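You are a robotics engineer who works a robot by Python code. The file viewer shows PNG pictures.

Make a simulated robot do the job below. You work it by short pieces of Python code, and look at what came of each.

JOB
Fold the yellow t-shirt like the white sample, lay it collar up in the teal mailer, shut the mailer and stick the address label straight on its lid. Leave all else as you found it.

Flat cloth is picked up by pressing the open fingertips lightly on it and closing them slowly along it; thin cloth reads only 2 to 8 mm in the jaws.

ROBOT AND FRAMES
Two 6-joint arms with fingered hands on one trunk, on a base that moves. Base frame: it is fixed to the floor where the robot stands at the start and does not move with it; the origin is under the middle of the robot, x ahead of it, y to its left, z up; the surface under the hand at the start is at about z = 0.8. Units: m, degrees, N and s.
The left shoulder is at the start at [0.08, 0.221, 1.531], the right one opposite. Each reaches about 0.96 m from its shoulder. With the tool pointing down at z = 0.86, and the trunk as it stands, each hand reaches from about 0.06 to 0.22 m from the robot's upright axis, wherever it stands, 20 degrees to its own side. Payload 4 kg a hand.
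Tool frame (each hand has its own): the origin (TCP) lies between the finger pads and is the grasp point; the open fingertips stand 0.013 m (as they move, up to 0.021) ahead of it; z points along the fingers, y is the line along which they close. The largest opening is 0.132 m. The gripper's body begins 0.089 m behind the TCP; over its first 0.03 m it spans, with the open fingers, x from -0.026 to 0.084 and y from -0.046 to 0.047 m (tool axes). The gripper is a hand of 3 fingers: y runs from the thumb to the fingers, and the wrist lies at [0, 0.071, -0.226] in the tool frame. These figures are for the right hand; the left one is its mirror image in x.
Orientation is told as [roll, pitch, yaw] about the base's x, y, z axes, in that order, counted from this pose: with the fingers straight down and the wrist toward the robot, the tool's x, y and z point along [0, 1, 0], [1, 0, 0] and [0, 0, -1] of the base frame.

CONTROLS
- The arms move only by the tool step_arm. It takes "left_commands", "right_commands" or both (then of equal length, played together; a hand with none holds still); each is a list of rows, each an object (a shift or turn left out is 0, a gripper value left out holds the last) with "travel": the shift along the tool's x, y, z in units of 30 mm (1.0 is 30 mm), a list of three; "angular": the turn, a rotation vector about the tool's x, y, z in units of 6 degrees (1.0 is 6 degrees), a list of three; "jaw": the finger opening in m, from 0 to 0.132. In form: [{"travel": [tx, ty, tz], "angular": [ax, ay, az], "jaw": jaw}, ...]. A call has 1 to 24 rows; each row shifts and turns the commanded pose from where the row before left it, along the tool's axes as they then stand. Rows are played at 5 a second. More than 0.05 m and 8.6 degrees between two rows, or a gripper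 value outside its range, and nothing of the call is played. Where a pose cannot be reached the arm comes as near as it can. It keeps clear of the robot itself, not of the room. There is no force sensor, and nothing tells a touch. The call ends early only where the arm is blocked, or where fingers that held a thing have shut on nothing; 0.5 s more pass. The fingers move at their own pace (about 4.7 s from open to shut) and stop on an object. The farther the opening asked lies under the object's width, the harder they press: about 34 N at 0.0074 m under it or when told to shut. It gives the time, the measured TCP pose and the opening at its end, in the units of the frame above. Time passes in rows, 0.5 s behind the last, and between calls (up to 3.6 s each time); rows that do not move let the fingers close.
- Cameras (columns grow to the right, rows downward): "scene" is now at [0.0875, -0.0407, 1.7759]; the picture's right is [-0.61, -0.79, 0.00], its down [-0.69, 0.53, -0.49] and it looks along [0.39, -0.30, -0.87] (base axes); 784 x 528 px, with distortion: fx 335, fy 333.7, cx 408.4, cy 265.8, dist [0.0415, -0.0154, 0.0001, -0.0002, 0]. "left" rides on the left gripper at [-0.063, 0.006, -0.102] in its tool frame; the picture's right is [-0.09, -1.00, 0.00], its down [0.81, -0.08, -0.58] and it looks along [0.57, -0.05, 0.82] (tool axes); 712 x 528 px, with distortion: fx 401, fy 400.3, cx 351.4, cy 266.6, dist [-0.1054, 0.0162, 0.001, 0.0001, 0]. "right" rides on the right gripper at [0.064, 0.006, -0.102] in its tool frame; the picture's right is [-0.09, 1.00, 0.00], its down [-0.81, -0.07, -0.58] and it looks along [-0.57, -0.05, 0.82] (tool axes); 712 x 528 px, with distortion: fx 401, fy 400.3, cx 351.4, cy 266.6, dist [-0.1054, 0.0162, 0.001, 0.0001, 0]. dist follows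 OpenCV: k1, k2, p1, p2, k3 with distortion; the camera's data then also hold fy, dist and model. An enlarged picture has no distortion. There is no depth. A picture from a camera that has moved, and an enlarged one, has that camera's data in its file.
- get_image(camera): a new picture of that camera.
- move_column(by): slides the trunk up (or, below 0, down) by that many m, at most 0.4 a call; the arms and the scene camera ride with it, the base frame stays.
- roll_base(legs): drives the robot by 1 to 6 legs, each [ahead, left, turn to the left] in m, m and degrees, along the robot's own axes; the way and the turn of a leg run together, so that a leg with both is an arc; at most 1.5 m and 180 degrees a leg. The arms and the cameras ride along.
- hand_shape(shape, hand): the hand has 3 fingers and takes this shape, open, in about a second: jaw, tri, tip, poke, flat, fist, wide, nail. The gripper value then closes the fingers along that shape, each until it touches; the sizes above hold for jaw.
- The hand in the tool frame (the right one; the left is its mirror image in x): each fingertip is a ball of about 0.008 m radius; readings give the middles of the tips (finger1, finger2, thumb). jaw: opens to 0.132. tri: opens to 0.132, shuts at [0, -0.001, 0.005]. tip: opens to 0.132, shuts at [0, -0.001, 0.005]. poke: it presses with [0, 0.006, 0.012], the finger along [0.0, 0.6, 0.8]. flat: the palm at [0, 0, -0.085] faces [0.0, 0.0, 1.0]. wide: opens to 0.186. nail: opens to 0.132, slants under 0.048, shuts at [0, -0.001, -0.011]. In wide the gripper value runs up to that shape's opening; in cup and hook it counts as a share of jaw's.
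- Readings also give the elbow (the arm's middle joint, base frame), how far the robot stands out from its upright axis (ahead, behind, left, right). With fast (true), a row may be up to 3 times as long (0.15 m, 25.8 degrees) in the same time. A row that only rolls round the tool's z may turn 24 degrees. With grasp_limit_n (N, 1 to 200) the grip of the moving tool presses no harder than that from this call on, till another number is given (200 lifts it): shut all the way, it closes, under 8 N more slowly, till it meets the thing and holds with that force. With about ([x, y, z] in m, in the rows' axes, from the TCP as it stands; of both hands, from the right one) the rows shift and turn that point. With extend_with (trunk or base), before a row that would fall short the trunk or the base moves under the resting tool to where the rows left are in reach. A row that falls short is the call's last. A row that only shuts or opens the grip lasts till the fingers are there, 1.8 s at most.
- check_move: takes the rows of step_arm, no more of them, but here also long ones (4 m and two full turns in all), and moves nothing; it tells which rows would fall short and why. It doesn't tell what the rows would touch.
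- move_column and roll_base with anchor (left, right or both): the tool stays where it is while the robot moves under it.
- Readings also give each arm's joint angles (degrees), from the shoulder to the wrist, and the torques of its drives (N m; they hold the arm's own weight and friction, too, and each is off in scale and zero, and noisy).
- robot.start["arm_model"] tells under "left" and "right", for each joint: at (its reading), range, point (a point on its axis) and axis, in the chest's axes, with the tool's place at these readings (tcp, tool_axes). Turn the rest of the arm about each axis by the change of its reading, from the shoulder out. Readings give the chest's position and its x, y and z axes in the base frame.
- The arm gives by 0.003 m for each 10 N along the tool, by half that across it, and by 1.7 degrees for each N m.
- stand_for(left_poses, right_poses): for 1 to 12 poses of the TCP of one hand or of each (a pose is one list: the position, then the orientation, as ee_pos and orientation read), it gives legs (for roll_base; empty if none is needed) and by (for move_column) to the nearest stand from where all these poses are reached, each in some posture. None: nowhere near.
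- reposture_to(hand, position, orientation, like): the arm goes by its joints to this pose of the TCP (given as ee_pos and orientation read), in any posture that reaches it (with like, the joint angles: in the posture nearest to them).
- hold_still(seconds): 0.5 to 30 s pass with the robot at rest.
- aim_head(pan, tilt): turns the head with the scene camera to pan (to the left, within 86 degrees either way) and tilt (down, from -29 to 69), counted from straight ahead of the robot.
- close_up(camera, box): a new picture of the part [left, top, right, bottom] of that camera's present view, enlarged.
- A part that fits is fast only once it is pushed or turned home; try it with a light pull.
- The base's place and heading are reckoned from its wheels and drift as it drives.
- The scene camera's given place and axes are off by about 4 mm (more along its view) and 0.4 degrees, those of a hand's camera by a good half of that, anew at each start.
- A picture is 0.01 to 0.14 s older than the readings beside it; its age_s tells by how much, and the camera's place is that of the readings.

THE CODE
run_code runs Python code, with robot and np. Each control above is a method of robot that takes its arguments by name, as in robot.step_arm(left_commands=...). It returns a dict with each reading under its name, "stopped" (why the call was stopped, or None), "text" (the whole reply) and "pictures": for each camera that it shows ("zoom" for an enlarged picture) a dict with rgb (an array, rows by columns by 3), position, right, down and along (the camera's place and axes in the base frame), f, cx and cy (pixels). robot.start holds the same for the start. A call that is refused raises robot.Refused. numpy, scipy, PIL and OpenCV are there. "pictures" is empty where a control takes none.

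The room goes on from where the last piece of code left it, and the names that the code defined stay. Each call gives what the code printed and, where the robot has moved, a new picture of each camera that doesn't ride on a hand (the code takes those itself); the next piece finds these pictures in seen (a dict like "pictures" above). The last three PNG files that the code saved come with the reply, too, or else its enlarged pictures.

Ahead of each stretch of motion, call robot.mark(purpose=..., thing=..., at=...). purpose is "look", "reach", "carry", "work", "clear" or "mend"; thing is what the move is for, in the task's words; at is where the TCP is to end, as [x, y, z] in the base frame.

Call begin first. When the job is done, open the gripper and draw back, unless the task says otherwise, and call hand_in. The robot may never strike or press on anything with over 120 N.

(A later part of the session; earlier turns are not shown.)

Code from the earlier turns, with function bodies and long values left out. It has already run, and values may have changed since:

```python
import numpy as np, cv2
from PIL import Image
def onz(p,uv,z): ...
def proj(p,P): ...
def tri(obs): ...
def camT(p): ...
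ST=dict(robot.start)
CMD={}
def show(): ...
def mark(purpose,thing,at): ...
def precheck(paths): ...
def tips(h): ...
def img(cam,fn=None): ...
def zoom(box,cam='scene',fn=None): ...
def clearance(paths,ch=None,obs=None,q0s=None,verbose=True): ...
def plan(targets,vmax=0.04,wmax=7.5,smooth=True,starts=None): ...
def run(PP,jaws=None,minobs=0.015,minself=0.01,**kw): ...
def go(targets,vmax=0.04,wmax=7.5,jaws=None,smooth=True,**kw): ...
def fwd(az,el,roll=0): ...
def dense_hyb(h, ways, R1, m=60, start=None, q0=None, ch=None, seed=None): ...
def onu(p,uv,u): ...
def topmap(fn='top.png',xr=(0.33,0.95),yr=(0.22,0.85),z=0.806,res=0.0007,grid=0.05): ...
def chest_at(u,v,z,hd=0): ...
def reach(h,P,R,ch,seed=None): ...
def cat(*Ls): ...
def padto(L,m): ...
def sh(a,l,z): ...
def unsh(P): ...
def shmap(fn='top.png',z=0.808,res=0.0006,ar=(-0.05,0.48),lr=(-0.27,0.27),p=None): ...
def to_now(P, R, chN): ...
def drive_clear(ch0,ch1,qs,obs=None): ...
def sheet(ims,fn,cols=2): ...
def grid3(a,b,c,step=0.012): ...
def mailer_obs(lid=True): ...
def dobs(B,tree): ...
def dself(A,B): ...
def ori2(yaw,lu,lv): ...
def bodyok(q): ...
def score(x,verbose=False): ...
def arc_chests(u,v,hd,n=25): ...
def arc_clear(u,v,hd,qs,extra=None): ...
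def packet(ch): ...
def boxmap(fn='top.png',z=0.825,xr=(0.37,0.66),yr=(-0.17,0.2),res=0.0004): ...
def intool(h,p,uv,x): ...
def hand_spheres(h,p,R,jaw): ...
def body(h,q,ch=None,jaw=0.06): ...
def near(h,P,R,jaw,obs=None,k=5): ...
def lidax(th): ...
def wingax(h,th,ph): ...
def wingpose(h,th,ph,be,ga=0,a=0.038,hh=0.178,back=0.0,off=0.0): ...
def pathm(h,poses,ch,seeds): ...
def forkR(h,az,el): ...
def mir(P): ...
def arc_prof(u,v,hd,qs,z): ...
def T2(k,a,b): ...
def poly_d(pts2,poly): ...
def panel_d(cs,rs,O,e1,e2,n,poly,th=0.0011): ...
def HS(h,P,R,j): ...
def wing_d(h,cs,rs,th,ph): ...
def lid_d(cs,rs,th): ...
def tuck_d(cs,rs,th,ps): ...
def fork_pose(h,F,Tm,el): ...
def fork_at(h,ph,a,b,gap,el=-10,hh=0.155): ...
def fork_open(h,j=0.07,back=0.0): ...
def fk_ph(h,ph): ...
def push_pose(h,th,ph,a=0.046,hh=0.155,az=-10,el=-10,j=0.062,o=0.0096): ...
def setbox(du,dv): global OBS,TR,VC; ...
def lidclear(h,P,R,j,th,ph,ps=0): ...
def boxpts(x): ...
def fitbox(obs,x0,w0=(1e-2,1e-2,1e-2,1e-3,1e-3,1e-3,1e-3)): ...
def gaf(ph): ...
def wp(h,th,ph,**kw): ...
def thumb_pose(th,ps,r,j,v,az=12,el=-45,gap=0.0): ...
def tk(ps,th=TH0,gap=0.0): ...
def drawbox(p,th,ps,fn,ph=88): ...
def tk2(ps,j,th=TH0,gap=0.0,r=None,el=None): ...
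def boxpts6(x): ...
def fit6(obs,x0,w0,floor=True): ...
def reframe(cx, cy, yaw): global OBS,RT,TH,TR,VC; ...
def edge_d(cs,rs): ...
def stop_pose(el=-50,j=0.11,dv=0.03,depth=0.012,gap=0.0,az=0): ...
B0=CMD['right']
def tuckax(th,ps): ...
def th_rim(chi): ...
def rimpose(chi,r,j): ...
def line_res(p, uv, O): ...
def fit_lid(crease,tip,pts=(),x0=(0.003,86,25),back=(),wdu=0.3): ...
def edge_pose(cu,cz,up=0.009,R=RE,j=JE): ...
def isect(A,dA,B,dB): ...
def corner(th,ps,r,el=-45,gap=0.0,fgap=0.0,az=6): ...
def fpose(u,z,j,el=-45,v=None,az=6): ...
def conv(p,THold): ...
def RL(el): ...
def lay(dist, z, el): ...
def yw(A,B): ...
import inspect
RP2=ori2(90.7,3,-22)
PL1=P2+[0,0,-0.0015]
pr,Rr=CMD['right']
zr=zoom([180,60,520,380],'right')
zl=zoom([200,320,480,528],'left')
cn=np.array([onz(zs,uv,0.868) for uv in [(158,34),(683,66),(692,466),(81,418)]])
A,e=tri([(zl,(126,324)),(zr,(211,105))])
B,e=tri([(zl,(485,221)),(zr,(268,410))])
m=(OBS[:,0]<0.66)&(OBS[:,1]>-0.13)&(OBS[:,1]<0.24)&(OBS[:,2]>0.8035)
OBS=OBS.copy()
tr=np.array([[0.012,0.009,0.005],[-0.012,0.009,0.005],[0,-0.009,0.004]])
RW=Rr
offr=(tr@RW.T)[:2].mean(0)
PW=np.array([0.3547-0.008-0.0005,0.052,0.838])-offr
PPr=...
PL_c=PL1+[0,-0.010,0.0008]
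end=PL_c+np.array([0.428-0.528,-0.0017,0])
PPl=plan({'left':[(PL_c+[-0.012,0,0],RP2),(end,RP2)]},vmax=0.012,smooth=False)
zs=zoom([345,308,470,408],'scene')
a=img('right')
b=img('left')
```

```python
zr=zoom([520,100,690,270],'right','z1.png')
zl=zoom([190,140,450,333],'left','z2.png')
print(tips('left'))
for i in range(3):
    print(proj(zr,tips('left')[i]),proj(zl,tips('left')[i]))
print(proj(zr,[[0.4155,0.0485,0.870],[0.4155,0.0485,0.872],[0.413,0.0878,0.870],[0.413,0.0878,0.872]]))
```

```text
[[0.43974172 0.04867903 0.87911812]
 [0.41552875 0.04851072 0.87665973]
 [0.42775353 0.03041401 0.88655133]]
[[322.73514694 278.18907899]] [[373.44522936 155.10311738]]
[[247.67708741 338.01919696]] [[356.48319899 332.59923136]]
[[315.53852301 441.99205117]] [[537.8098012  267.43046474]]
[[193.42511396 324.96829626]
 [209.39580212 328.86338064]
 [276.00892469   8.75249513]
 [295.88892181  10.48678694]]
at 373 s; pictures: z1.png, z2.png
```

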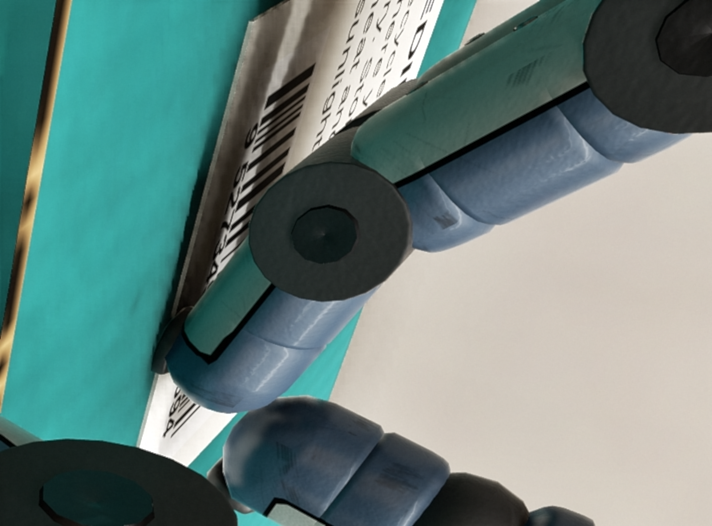

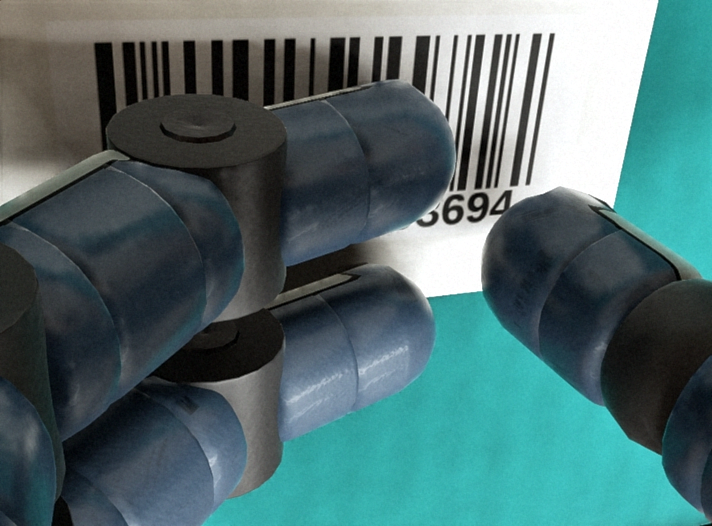

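```python
zc=PL1[2]+0.0004
p0=CMD['left'][0]
W=[np.array([0.4290,0.036,zc+0.007]),np.array([0.4325,0.0165,zc+0.006]),np.array([0.4325,0.0155,zc])]
path=[(p0+[0,0,0.005],RP2),(np.array([0.431,0.026,zc+0.007]),RP2),(W[1],RP2),(W[2],RP2),(W[2],RP2)]
def seg(a,b,step):
    n=int(np.ceil(np.linalg.norm(b-a)/step)); return [(a+(b-a)*(i+1)/n,RP2) for i in range(n)]
Q1=np.array([0.5075,0.0168,zc]); Q2=np.array([0.5068,0.0665,zc]); Q3=np.array([0.4320,0.0652,zc])
path+=seg(W[2],Q1,0.012)+seg(Q1,Q2,0.012)+seg(Q2,Q3,0.012)
print(len(path))
mark('work','address label',Q3)
run({'left':path},minobs=-0.005)
show(); print(tips('left')); print(ST['left_joint torques'])
zs=zoom([345,308,470,408],'scene')
a=zoom([520,40,690,270],'right'); b=img('left')
sheet([zs,a,b],'s.png')
```

```text
24
left n 24 margin 30.6 ikerr 0.0000 qend [ -6.  17.  67.  62. -84.  83.] maxdq 5.2
clear obs -0.001 @21  self 0.031 @5
left [0.4325 0.0663 0.8864] [-2.9 21.9 90.1] gap 0.0041 q [ -5.7  15.9  68.5  62.3 -84.8  83.3] err [0.5 1.1 1.7]
right [0.3374 0.0535 0.8338] [ -2.5 -48.    3.2] gap 0.0 q [-44.9  -1.8  85.2  -7.3 -79.4  50. ] err [ 1.   1.8 -0.9]
t 378.6 chest [-0.113 -0.009  1.491] stopped None
[[0.44465159 0.07483701 0.87812984]
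 [0.42058793 0.07458133 0.87679398]
 [0.43264982 0.0556631  0.88625133]]
[0.23, 12.79, 0.16, 5.21, 0.28, -0.29, 0.09]
at 379 s; pictures: scene, s.png
```

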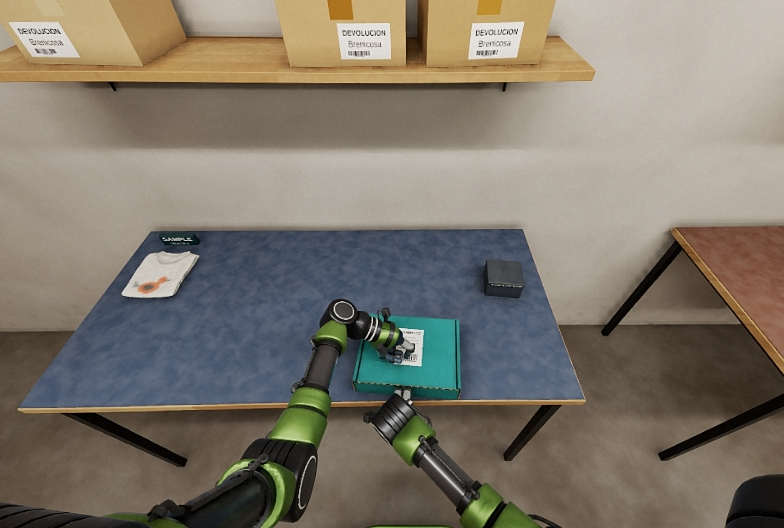

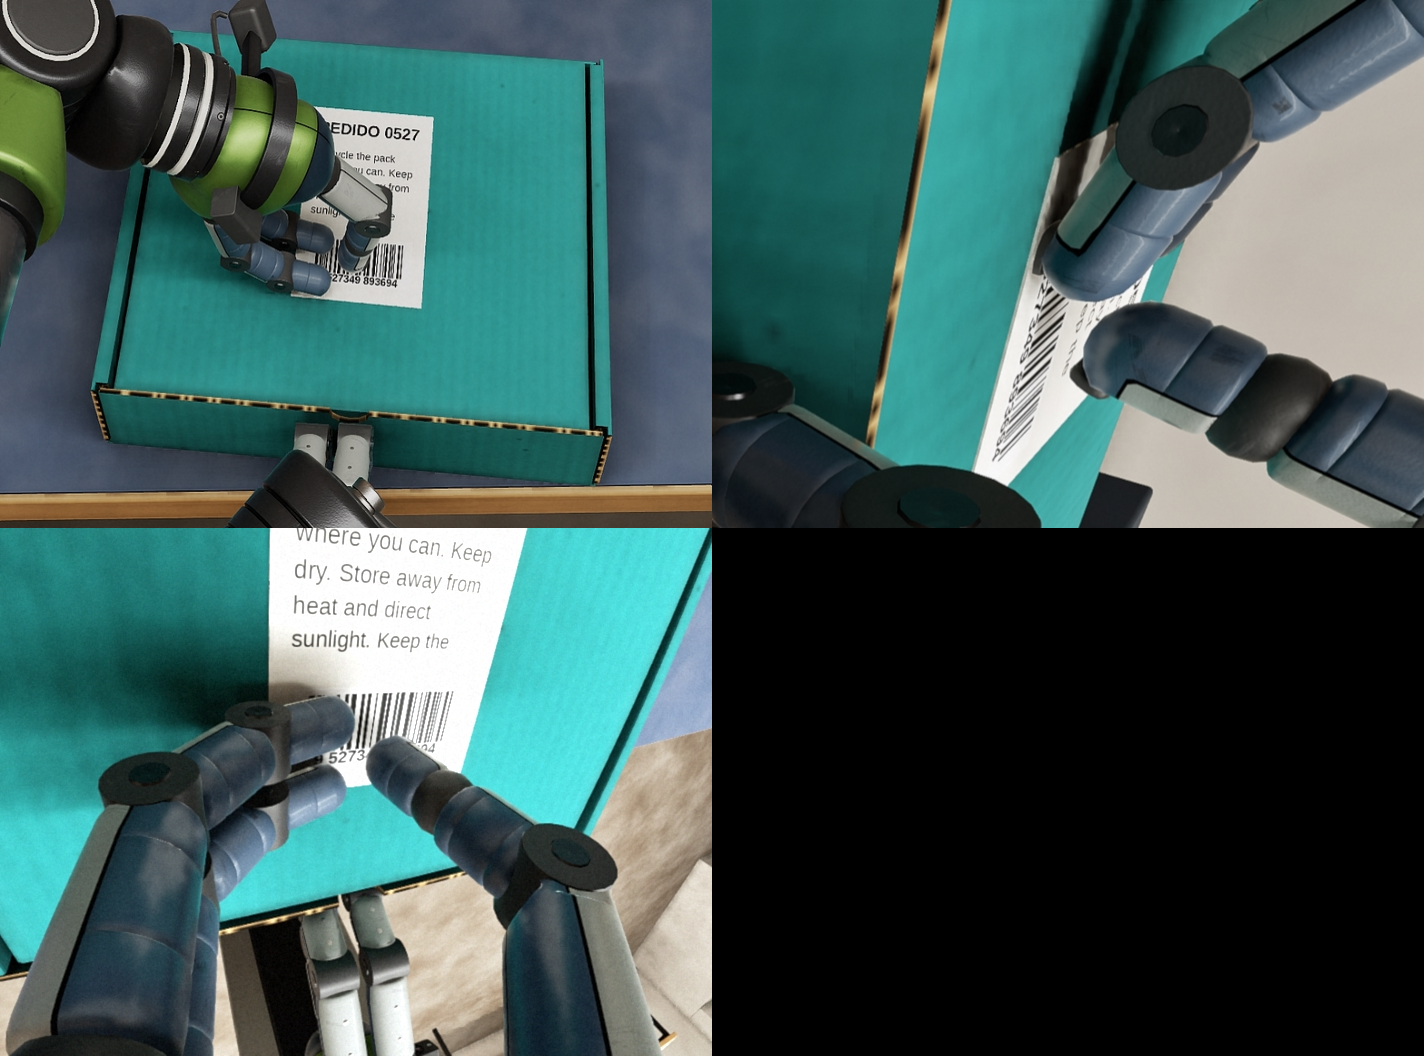

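```python
F0=np.array([0.4315,0.0400,zc-0.0028]); F1=np.array([0.470,0.0406,zc-0.0028])
path=seg(Q3,F0,0.010)+[(F0,RP2)]+seg(F0,F1,0.008)
mark('work','address label',F1)
run({'left':path},minobs=-0.007)
show(); print(tips('left')); print(np.array(ST['left_fingertips'])); print(ST['left_joint torques'])
zs=zoom([345,308,470,408],'scene')
a=zoom([480,40,712,300],'right'); b=img('left')
sheet([zs,a,b],'s.png')
```

```text
left n 9 margin 31.6 ikerr 0.0000 qend [ -8.  24.  55.  63. -80.  80.] maxdq 2.5
clear obs -0.002 @6  self 0.042 @4
left [0.469  0.0413 0.8856] [-2.6 22.  90.2] gap 0.0032 q [ -8.4  23.4  57.2  63.  -80.8  81.3] err [-1.   0.7  3.7]
right [0.3372 0.0533 0.8339] [ -2.5 -48.    3.2] gap 0.0 q [-44.9  -1.8  85.1  -7.3 -79.3  49.9] err [ 0.7  1.7 -0.8]
t 381.4 chest [-0.114 -0.009  1.491] stopped None
[[0.48141448 0.04731439 0.87742676]
 [0.45656988 0.04657052 0.87820279]
 [0.46910349 0.03067571 0.8854694 ]]
[[-0.0122  0.0086  0.0059]
 [ 0.0126  0.0077  0.0043]
 [ 0.0001 -0.0098  0.0041]]
[1.06, 15.25, 0.2, 5.4, -0.4, 0.77, -0.59]
at 382 s; pictures: scene, s.png
```

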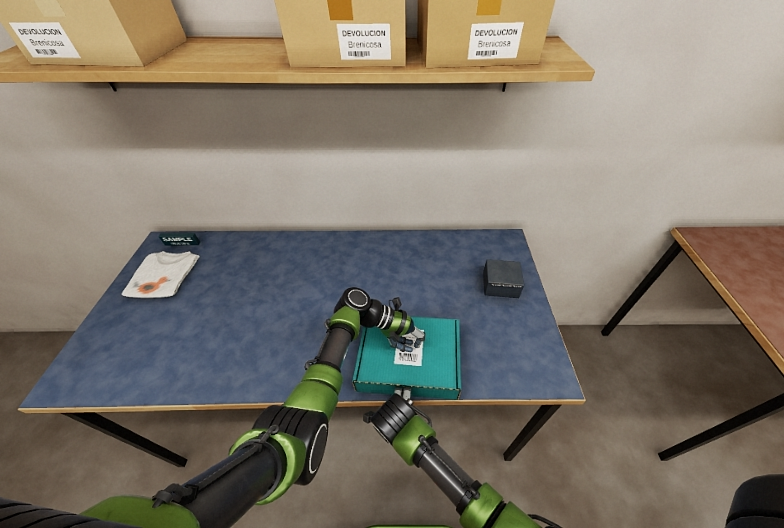

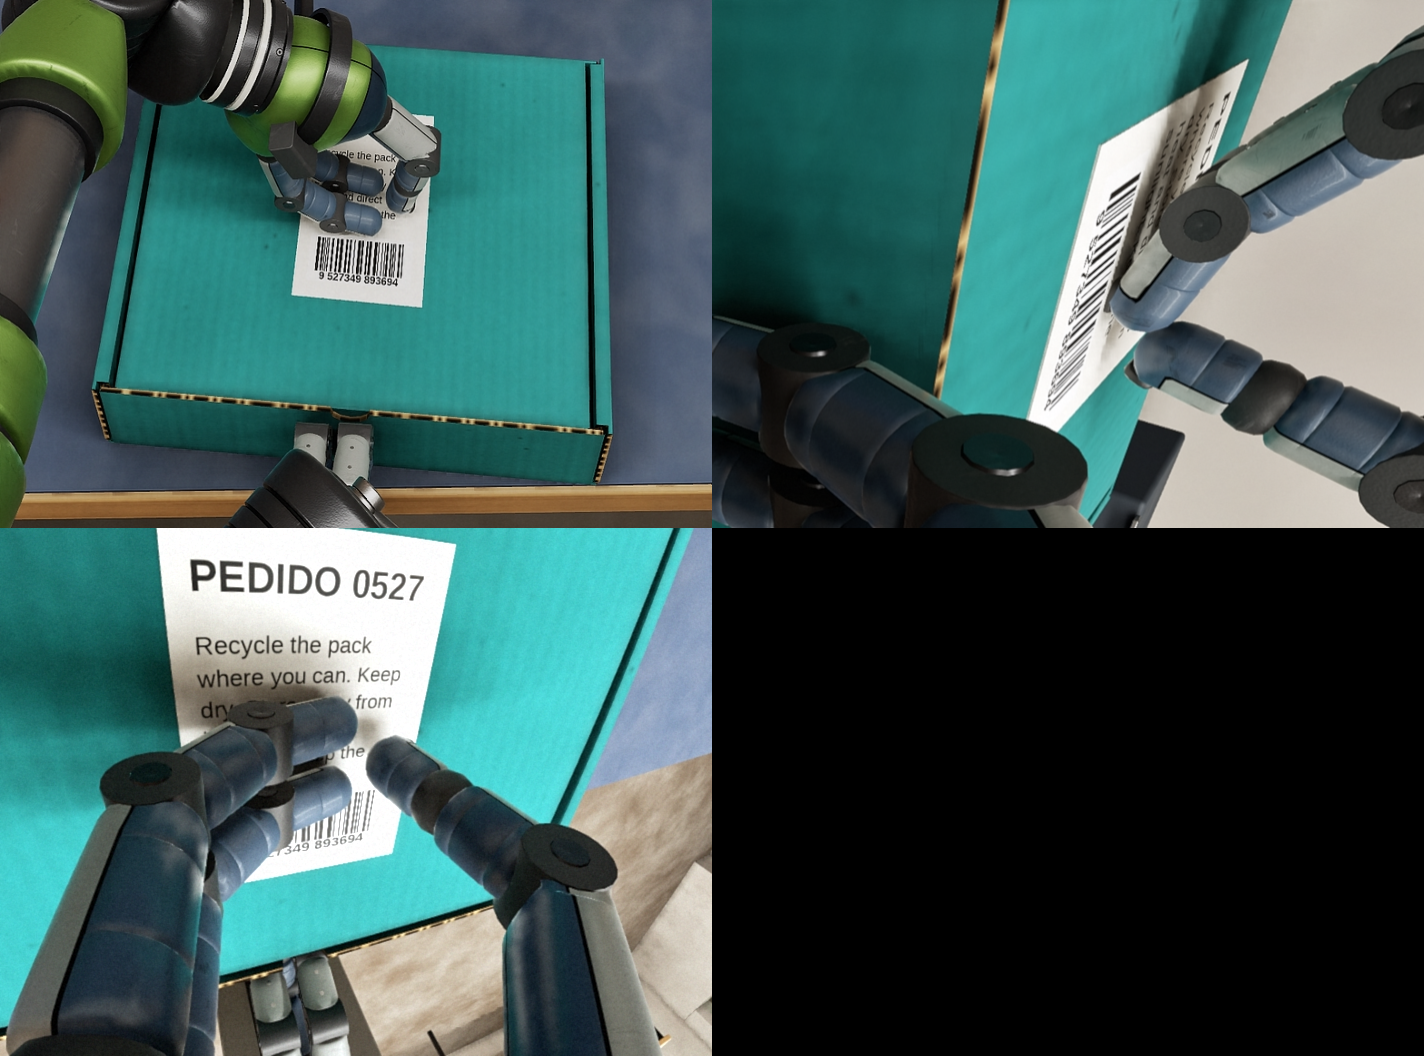

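```python
F2=np.array([0.5075,0.0412,zc-0.002])
mark('work','address label',F2)
run({'left':seg(F1,F2,0.008)},minobs=-0.007)
show()
PLh=np.array([0.43,0.27,1.02])
RLh=ori2(75,8,-22)
PPl=plan({'left':[(F2+[-0.002,0.004,0.025],RP2),(np.array([0.48,0.13,0.98]),RP2),(PLh,RLh)]},vmax=0.04)
print(len(PPl['left']),clearance(PPl)['self'],precheck(PPl))
mark('clear','address label',PLh)
run(PPl,jaws={'left':[0.004,0.06]},minobs=-0.007)
show()
zs=zoom([345,308,470,408],'scene','z1.png')
s0=robot.start['pictures']['scene']
Image.fromarray(cv2.resize(s0['rgb'],None,fx=2,fy=2,interpolation=cv2.INTER_CUBIC)).save('z2.png')
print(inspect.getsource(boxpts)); print(B0)
```

```text
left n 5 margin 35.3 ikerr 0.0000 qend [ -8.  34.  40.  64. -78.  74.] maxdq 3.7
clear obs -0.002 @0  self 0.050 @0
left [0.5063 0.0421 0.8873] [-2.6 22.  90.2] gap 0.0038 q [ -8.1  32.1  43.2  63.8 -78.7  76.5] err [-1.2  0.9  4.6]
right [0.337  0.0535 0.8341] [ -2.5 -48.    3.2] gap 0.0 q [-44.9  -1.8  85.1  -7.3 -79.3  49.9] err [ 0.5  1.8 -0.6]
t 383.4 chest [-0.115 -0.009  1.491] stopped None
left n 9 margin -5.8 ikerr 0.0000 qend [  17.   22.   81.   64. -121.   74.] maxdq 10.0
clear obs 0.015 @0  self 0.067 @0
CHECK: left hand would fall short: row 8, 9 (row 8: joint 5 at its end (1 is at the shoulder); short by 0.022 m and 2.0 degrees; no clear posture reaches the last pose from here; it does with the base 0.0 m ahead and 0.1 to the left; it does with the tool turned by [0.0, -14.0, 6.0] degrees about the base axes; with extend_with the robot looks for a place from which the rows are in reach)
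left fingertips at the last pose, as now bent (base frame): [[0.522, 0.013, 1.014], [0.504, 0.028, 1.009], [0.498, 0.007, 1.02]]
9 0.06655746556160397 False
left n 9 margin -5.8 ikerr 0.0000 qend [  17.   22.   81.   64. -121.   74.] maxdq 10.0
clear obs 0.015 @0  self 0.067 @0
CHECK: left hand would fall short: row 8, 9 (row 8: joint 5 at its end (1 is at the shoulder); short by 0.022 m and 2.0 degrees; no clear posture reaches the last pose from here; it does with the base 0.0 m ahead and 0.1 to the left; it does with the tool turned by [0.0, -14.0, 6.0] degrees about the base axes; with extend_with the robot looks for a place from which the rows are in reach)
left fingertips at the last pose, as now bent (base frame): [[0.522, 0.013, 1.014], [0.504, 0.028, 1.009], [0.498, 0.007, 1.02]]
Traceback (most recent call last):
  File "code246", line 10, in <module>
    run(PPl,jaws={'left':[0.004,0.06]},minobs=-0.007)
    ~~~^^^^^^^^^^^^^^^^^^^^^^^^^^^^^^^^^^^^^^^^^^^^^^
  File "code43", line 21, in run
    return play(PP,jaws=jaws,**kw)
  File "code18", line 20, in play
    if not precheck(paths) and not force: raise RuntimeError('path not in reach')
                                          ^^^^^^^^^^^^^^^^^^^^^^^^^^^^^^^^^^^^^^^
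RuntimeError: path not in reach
at 384 s; pictures: scene
```

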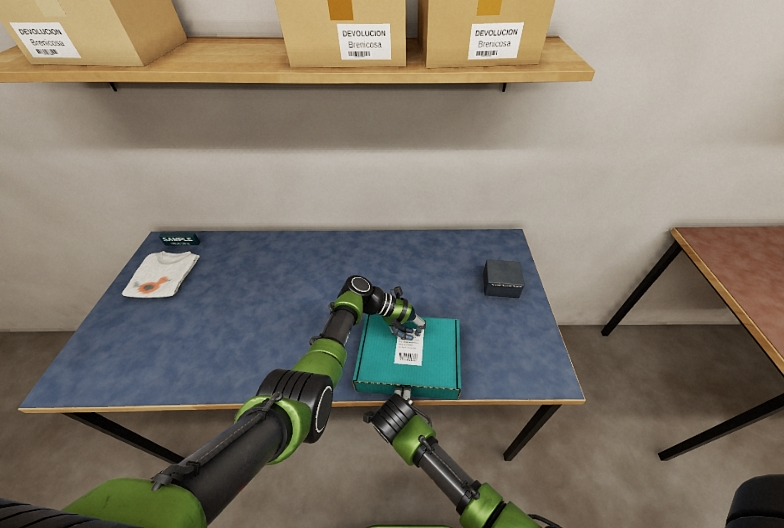

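```python
for R_,P_ in [(ori2(70,25,-5),[0.44,0.27,0.99]),(ori2(60,25,0),[0.43,0.27,0.99]),(ori2(80,20,0),[0.44,0.26,0.98])]:
    PPl=plan({'left':[(F2+[-0.002,0.004,0.025],RP2),(np.array([0.48,0.13,0.965]),ori2(85,12,-14)),(np.array(P_),R_)]},vmax=0.04)
    clearance(PPl)
s0=robot.start['pictures']['scene']
Image.fromarray(cv2.resize(s0['rgb'],None,fx=2,fy=2,interpolation=cv2.INTER_CUBIC)).save('z2.png')
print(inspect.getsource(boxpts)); print(B0 if np.size(B0)<30 else np.shape(B0))
```

```text
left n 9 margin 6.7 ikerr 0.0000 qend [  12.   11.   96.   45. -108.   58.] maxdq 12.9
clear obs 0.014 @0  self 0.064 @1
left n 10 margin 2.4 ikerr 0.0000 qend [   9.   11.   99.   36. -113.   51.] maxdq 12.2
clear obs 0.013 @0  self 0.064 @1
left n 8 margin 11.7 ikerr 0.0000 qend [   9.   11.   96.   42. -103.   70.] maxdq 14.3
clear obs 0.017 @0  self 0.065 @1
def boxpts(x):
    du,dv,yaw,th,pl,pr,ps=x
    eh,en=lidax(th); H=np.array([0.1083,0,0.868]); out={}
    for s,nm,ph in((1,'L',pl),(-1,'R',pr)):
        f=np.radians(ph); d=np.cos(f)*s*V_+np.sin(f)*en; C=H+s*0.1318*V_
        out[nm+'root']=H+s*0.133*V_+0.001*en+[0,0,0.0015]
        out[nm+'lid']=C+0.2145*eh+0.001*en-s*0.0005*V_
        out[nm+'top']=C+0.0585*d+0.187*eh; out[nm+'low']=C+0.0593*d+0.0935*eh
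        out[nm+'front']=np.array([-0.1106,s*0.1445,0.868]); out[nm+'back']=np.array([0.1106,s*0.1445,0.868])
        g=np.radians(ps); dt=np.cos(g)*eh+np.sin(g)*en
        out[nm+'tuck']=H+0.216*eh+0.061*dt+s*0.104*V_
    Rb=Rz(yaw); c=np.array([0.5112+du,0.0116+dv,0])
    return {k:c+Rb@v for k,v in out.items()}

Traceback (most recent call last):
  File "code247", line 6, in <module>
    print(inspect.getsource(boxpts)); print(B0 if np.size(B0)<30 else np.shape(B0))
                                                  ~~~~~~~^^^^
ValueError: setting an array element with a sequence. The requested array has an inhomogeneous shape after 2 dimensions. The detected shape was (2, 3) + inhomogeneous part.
at 384 s; pictures: z2.png
```

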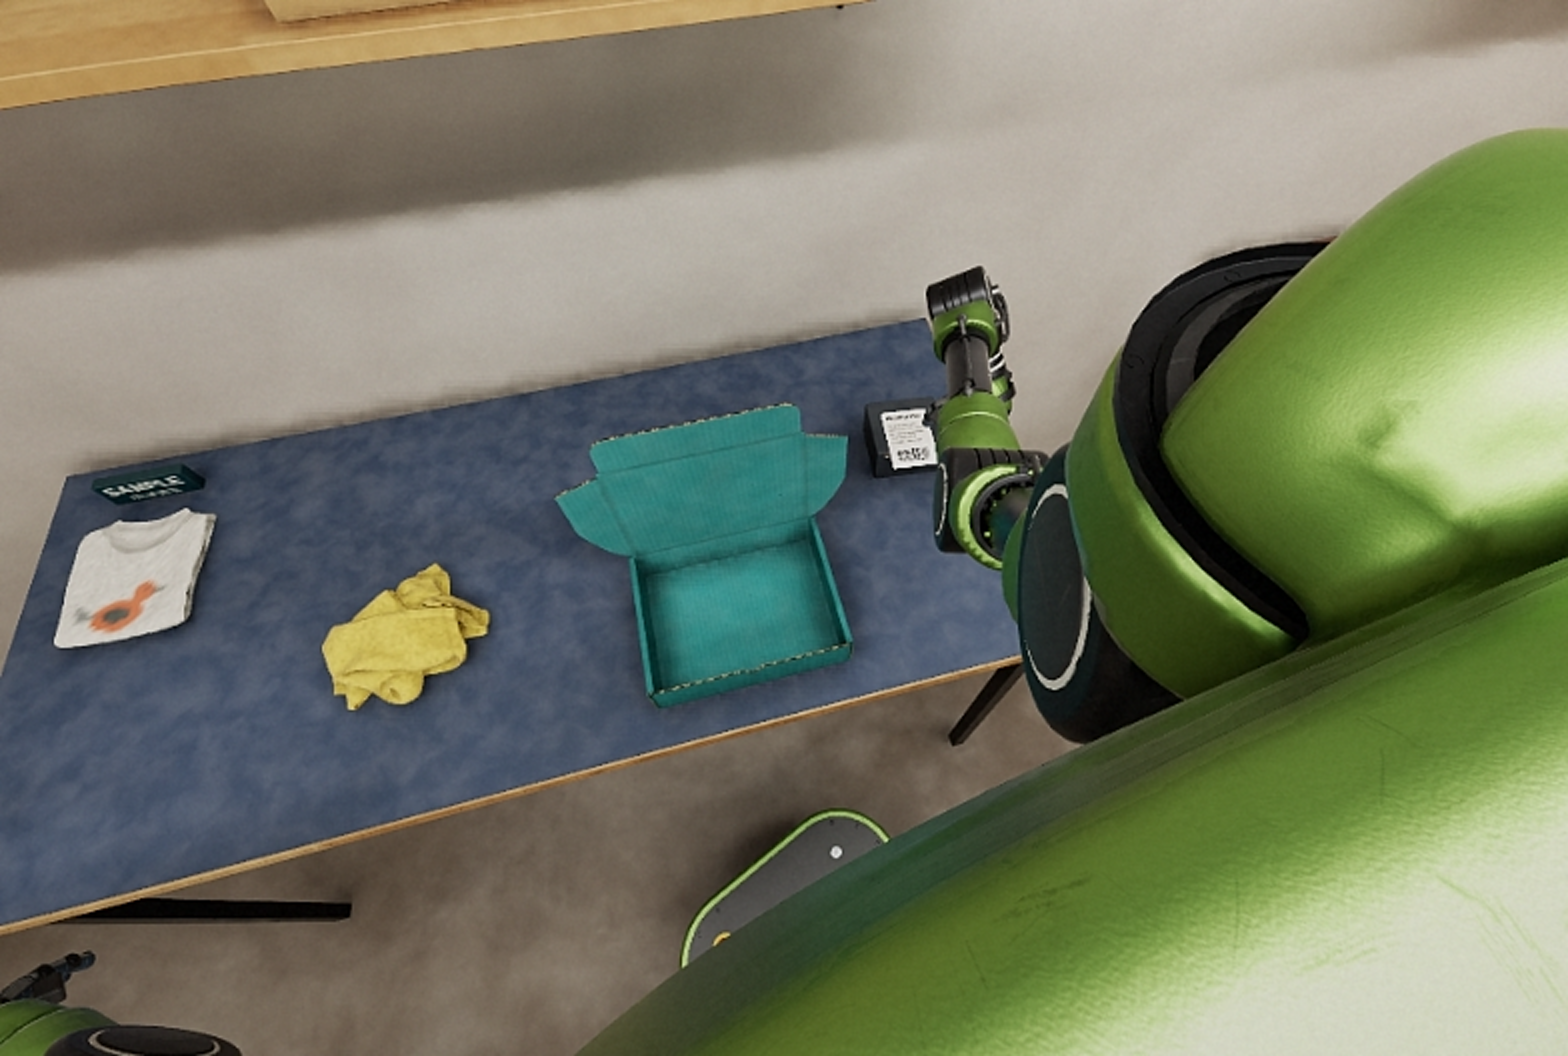

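```python
p0s=camT(dict(robot.start['pictures']['scene']))
def h2(uv): return (uv[0]/2-0.25,uv[1]/2-0.25)
c0s=np.array([onz(p0s,h2(uv),0.868) for uv in [(629,556),(815,519),(854,643),(650,696)]]); print('box0',c0s.round(3),c0s.mean(0).round(3))
print('edge0',[onz(p0s,h2(uv),0.8025).round(3) for uv in [(400,820),(750,727),(1000,660)]])
print('disp0',onz(p0s,h2((877,477)),0.8025).round(3),onz(p0s,h2((866,404)),0.875).round(3))
print('sample0',onz(p0s,h2((55,647)),0.81).round(3),onz(p0s,h2((186,625)),0.81).round(3))
pn=camT(robot.get_image(camera='scene')['pictures']['scene'])
Image.fromarray(cv2.resize(pn['rgb'],None,fx=2,fy=2,interpolation=cv2.INTER_CUBIC)).save('z2.png')
```

```text
box0 [[ 0.597  0.233  0.868]
 [ 0.627 -0.055  0.868]
 [ 0.417 -0.085  0.868]
 [ 0.377  0.202  0.868]] [0.504 0.073 0.868]
edge0 [array([0.274, 0.541, 0.802]), array([0.334, 0.074, 0.802]), array([ 0.387, -0.305,  0.802])]
disp0 [ 0.737 -0.178  0.802] [ 0.842 -0.171  0.875]
sample0 [0.582 1.074 0.81 ] [0.594 0.898 0.81 ]
at 386 s; pictures: z2.png
```

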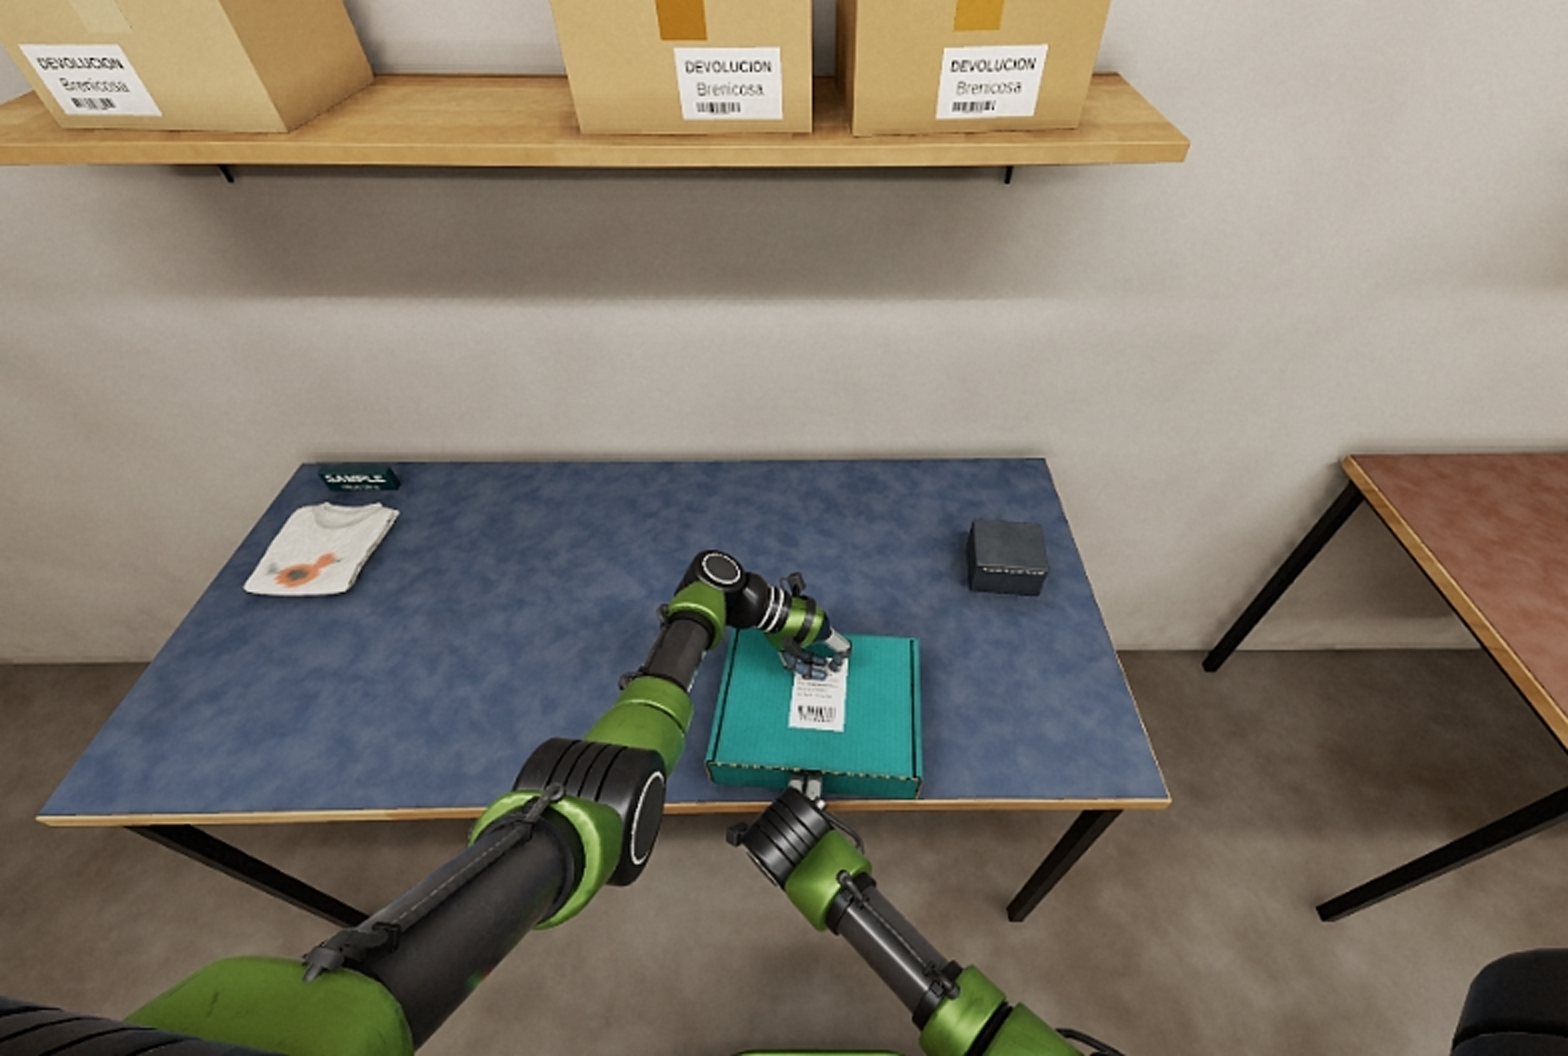

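```python
e0=np.array([onz(p0s,h2(uv),0.8025) for uv in [(400,820),(1000,660)]])
e1=np.array([onz(pn,h2(uv),0.8025) for uv in [(400,809),(1100,797)]])
d0=onz(p0s,h2((877,477)),0.8025); d1=onz(pn,h2((969,591)),0.8025)
s0_=onz(p0s,h2((55,647)),0.81); s1_=onz(pn,h2((244,592)),0.81)
c1s=np.array([onz(pn,h2(uv),0.868) for uv in [(738,629),(919,638),(923,780),(705,763)]])
def tf(e,d):
    v=e[0]-e[1]; v/=np.linalg.norm(v); u=np.array([v[1],-v[0],0]); return lambda P:np.array([(P-e[0])@u,(P-d)@v]).round(3),u,v
f0,u0_,v0_=tf(e0,d0); f1,u1_,v1_=tf(e1,d1)
print([f0(c) for c in c0s],f0(c0s.mean(0)),f0(d0),f0(s0_))
print([f1(c) for c in c1s],f1(c1s.mean(0)),f1(d1),f1(s1_))
print(u1_,v1_)
```

```text
[array([0.28 , 0.426]), array([0.272, 0.136]), array([0.059, 0.135]), array([0.057, 0.424])] [0.167 0.28 ] [0.364 0.   ] [0.376 1.262]
[array([0.242, 0.394]), array([0.221, 0.112]), array([-0.   ,  0.133]), array([0.027, 0.424])] [0.122 0.266] [0.36 0.  ] [0.373 1.251]
[0.99398569 0.10951001 0.        ] [-0.10951001  0.99398569  0.        ]
at 386 s; pictures: none, as the robot has not moved
```

```python
PLh=np.array([0.45,0.27,0.975]); RLh=ori2(85,24,2)
PPl=plan({'left':[(F2+[-0.002,0.004,0.025],RP2),(np.array([0.485,0.13,0.955]),ori2(88,12,-14)),(PLh,RLh)]},vmax=0.035)
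mark('clear','address label',PLh)
run(PPl,jaws={'left':[0.004,0.06]},minobs=-0.007)
PW2=PW+[0.046,0.008,0]
mark('mend','teal mailer',PW2)
pa=CMD['right'][0]
run({'right':[(pa+(PW2-pa)*s,RW) for s in (0.1,0.25,0.43,0.61,0.79,0.92,1.0)]},minobs=-0.05)
show()
zs=zoom([345,298,470,398],'scene','z1.png')
```

```text
left n 10 margin 18.4 ikerr 0.0000 qend [ 10.   9.  97.  42. -97.  70.] maxdq 11.6
clear obs 0.011 @0  self 0.063 @1
right n 7 margin 35.7 ikerr 0.0000 qend [-40.   4.  79.  -7. -78.  45.] maxdq 1.2
clear obs -0.006 @5  self 0.130 @0
left [0.4485 0.2708 0.9747] [-23.8  -3.7  85.7] gap 0.0603 q [ 10.1   8.6  97.8  42.1 -97.1  69.7] err [-1.5  0.8 -0.3]
right [0.3833 0.0615 0.8339] [ -2.6 -48.    3.2] gap 0.0 q [-40.6   3.9  78.8  -7.  -78.1  45.7] err [ 0.8  1.8 -0.8]
t 390.8 chest [-0.113 -0.008  1.491] stopped None
at 391 s; pictures: scene, z1.png
```

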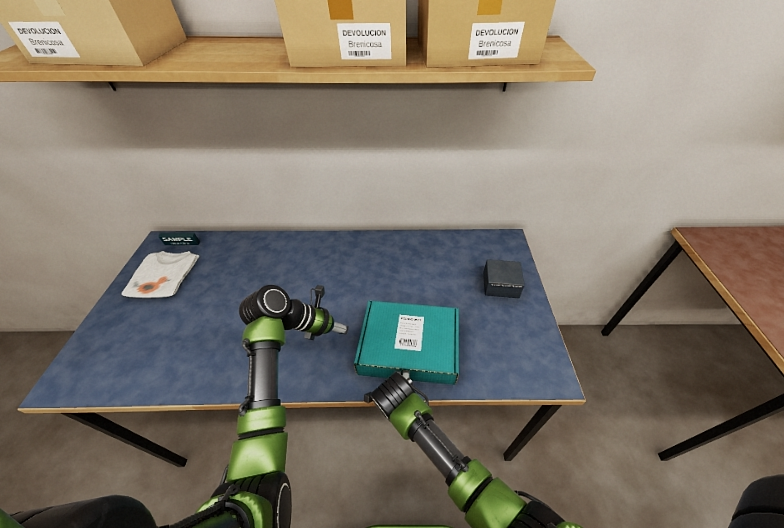

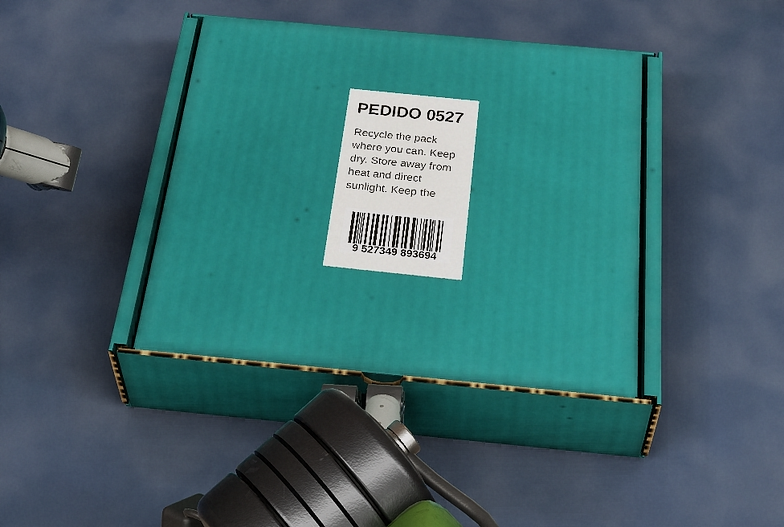

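```python
cb=np.array([onz(zs,uv,0.868) for uv in [(184,14),(662,53),(662,404),(109,350)]])
cl=np.array([onz(zs,uv,0.870) for uv in [(350,89),(479,100),(462,280),(323,266)]])
print(cb.round(4),cb.mean(0).round(4)); print(cl.round(4),cl.mean(0).round(4))
def ang(c): 
    a=[np.degrees(np.arctan2((c[0]-c[3])[1],(c[0]-c[3])[0])),np.degrees(np.arctan2((c[1]-c[2])[1],(c[1]-c[2])[0])),np.degrees(np.arctan2((c[0]-c[1])[1],(c[0]-c[1])[0]))-90,np.degrees(np.arctan2((c[3]-c[2])[1],(c[3]-c[2])[0]))-90]; return np.round(a,1)
print(ang(cb),ang(cl), f1(cb.mean(0)))
a=img('right','r.png'); b=img('left','l.png')
```

```text
[[ 0.623   0.1995  0.868 ]
 [ 0.6223 -0.0906  0.868 ]
 [ 0.4024 -0.0903  0.868 ]
 [ 0.4038  0.2     0.868 ]] [0.5129 0.0547 0.868 ]
[[0.5775 0.0922 0.87  ]
 [0.5772 0.0162 0.87  ]
 [0.4612 0.0175 0.87  ]
 [0.4622 0.0935 0.87  ]] [0.5195 0.0549 0.87  ]
[-0.1 -0.1 -0.1 -0.3] [-0.7 -0.7 -0.2 -0.7] [0.17  0.274]
at 393 s; pictures: r.png, l.png
```

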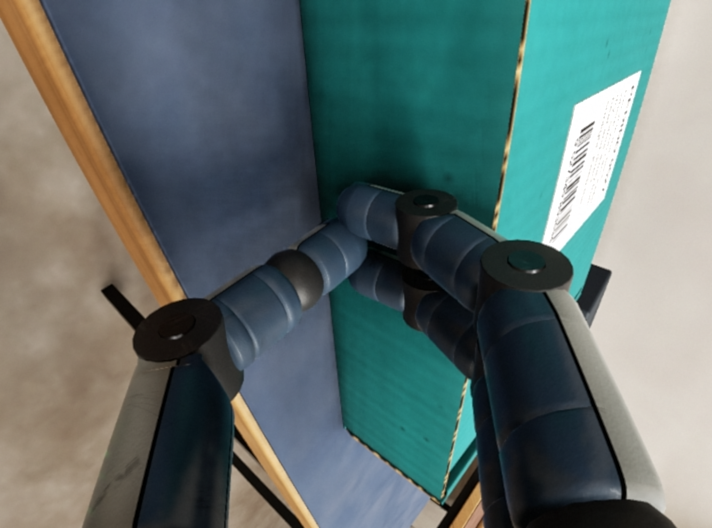

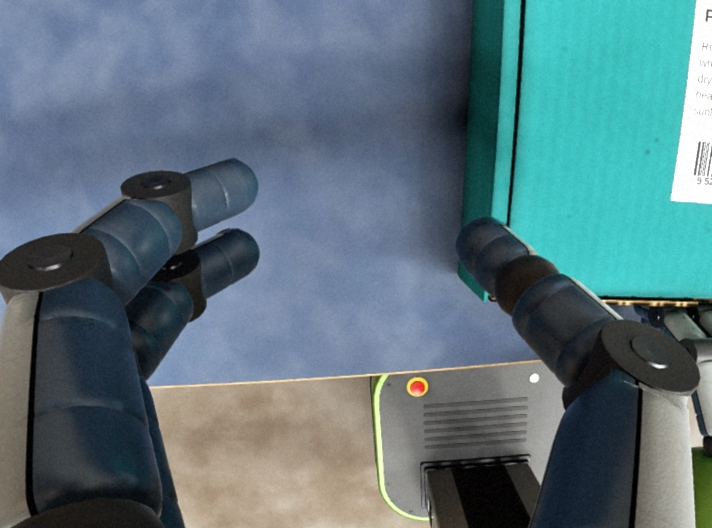

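```python
OBS[m]+=[0.048,0.005,0]
PRh=np.array([0.385,-0.20,0.975]); RRh=RL(-28)
PPr=plan({'right':[(PW2+[-0.025,-0.003,0.010],RW),(np.array([0.345,0.0,0.90]),RL(-38)),(PRh,RRh)]},vmax=0.035)
c=clearance(PPr); ok=precheck(PPr)
if ok:
    mark('clear','teal mailer',PRh)
    run(PPr,jaws={'right':[0.0,0.0,0.06]},minobs=-0.003)
    show()
    zs=zoom([345,294,470,394],'scene','z1.png')
    zoom([100,215,230,310],'scene','z2.png')
```

```text
right n 11 margin 26.2 ikerr 0.0000 qend [ -0. -22. 121.  -4. -77.   5.] maxdq 7.9
clear obs 0.021 @0  self 0.131 @1
right n 11 margin 26.2 ikerr 0.0000 qend [ -0. -22. 121.  -4. -77.   5.] maxdq 7.9
clear obs 0.021 @0  self 0.131 @1
left [0.4486 0.2703 0.9749] [-23.8  -3.8  85.7] gap 0.0603 q [ 10.1   8.7  97.7  42.1 -97.1  69.6] err [-1.4  0.3 -0.1]
right [ 0.3853 -0.1996  0.9744] [ -3.9 -62.    4.5] gap 0.0594 q [ -0.5 -22.7 121.1  -3.6 -76.5   4.6] err [ 0.3  0.4 -0.6]
t 398.1 chest [-0.114 -0.009  1.491] stopped None
at 398 s; pictures: scene, z1.png, z2.png
```

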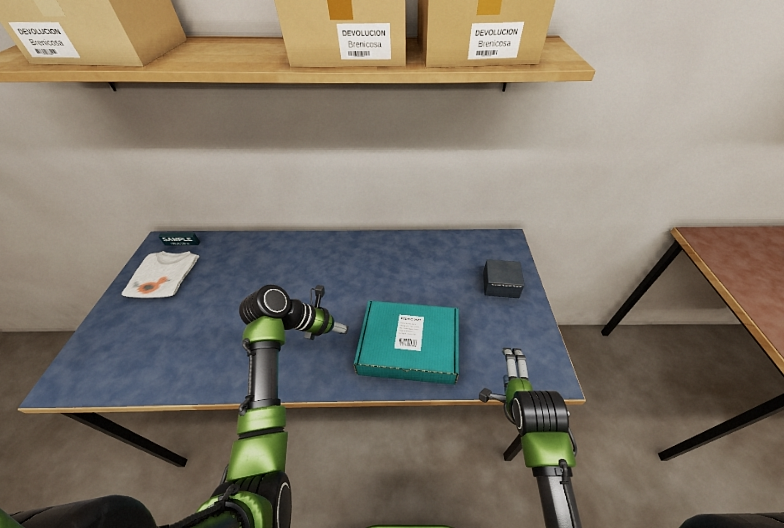

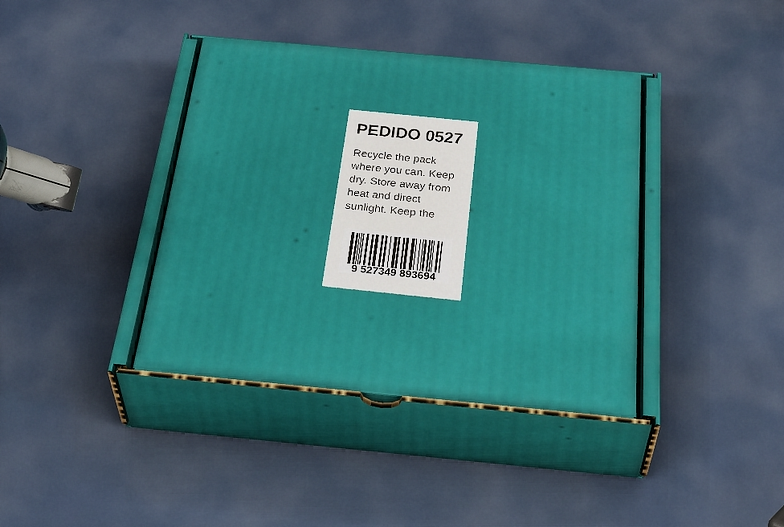

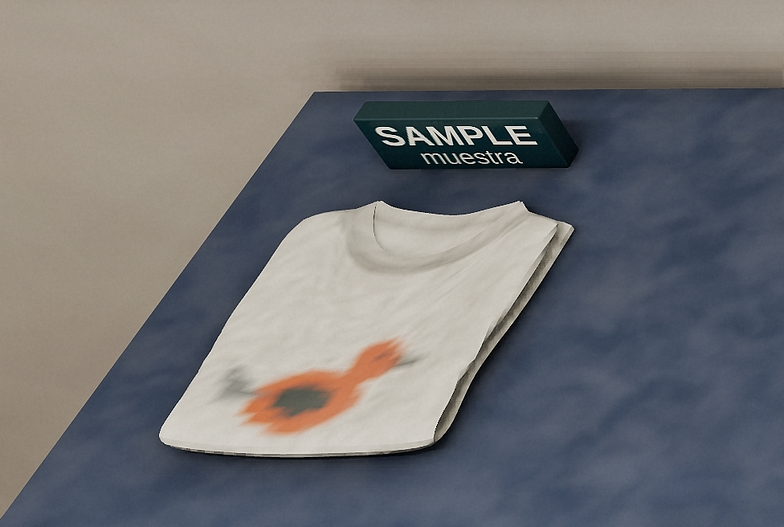

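Request:
hand_in()

```text
Handed in.
```

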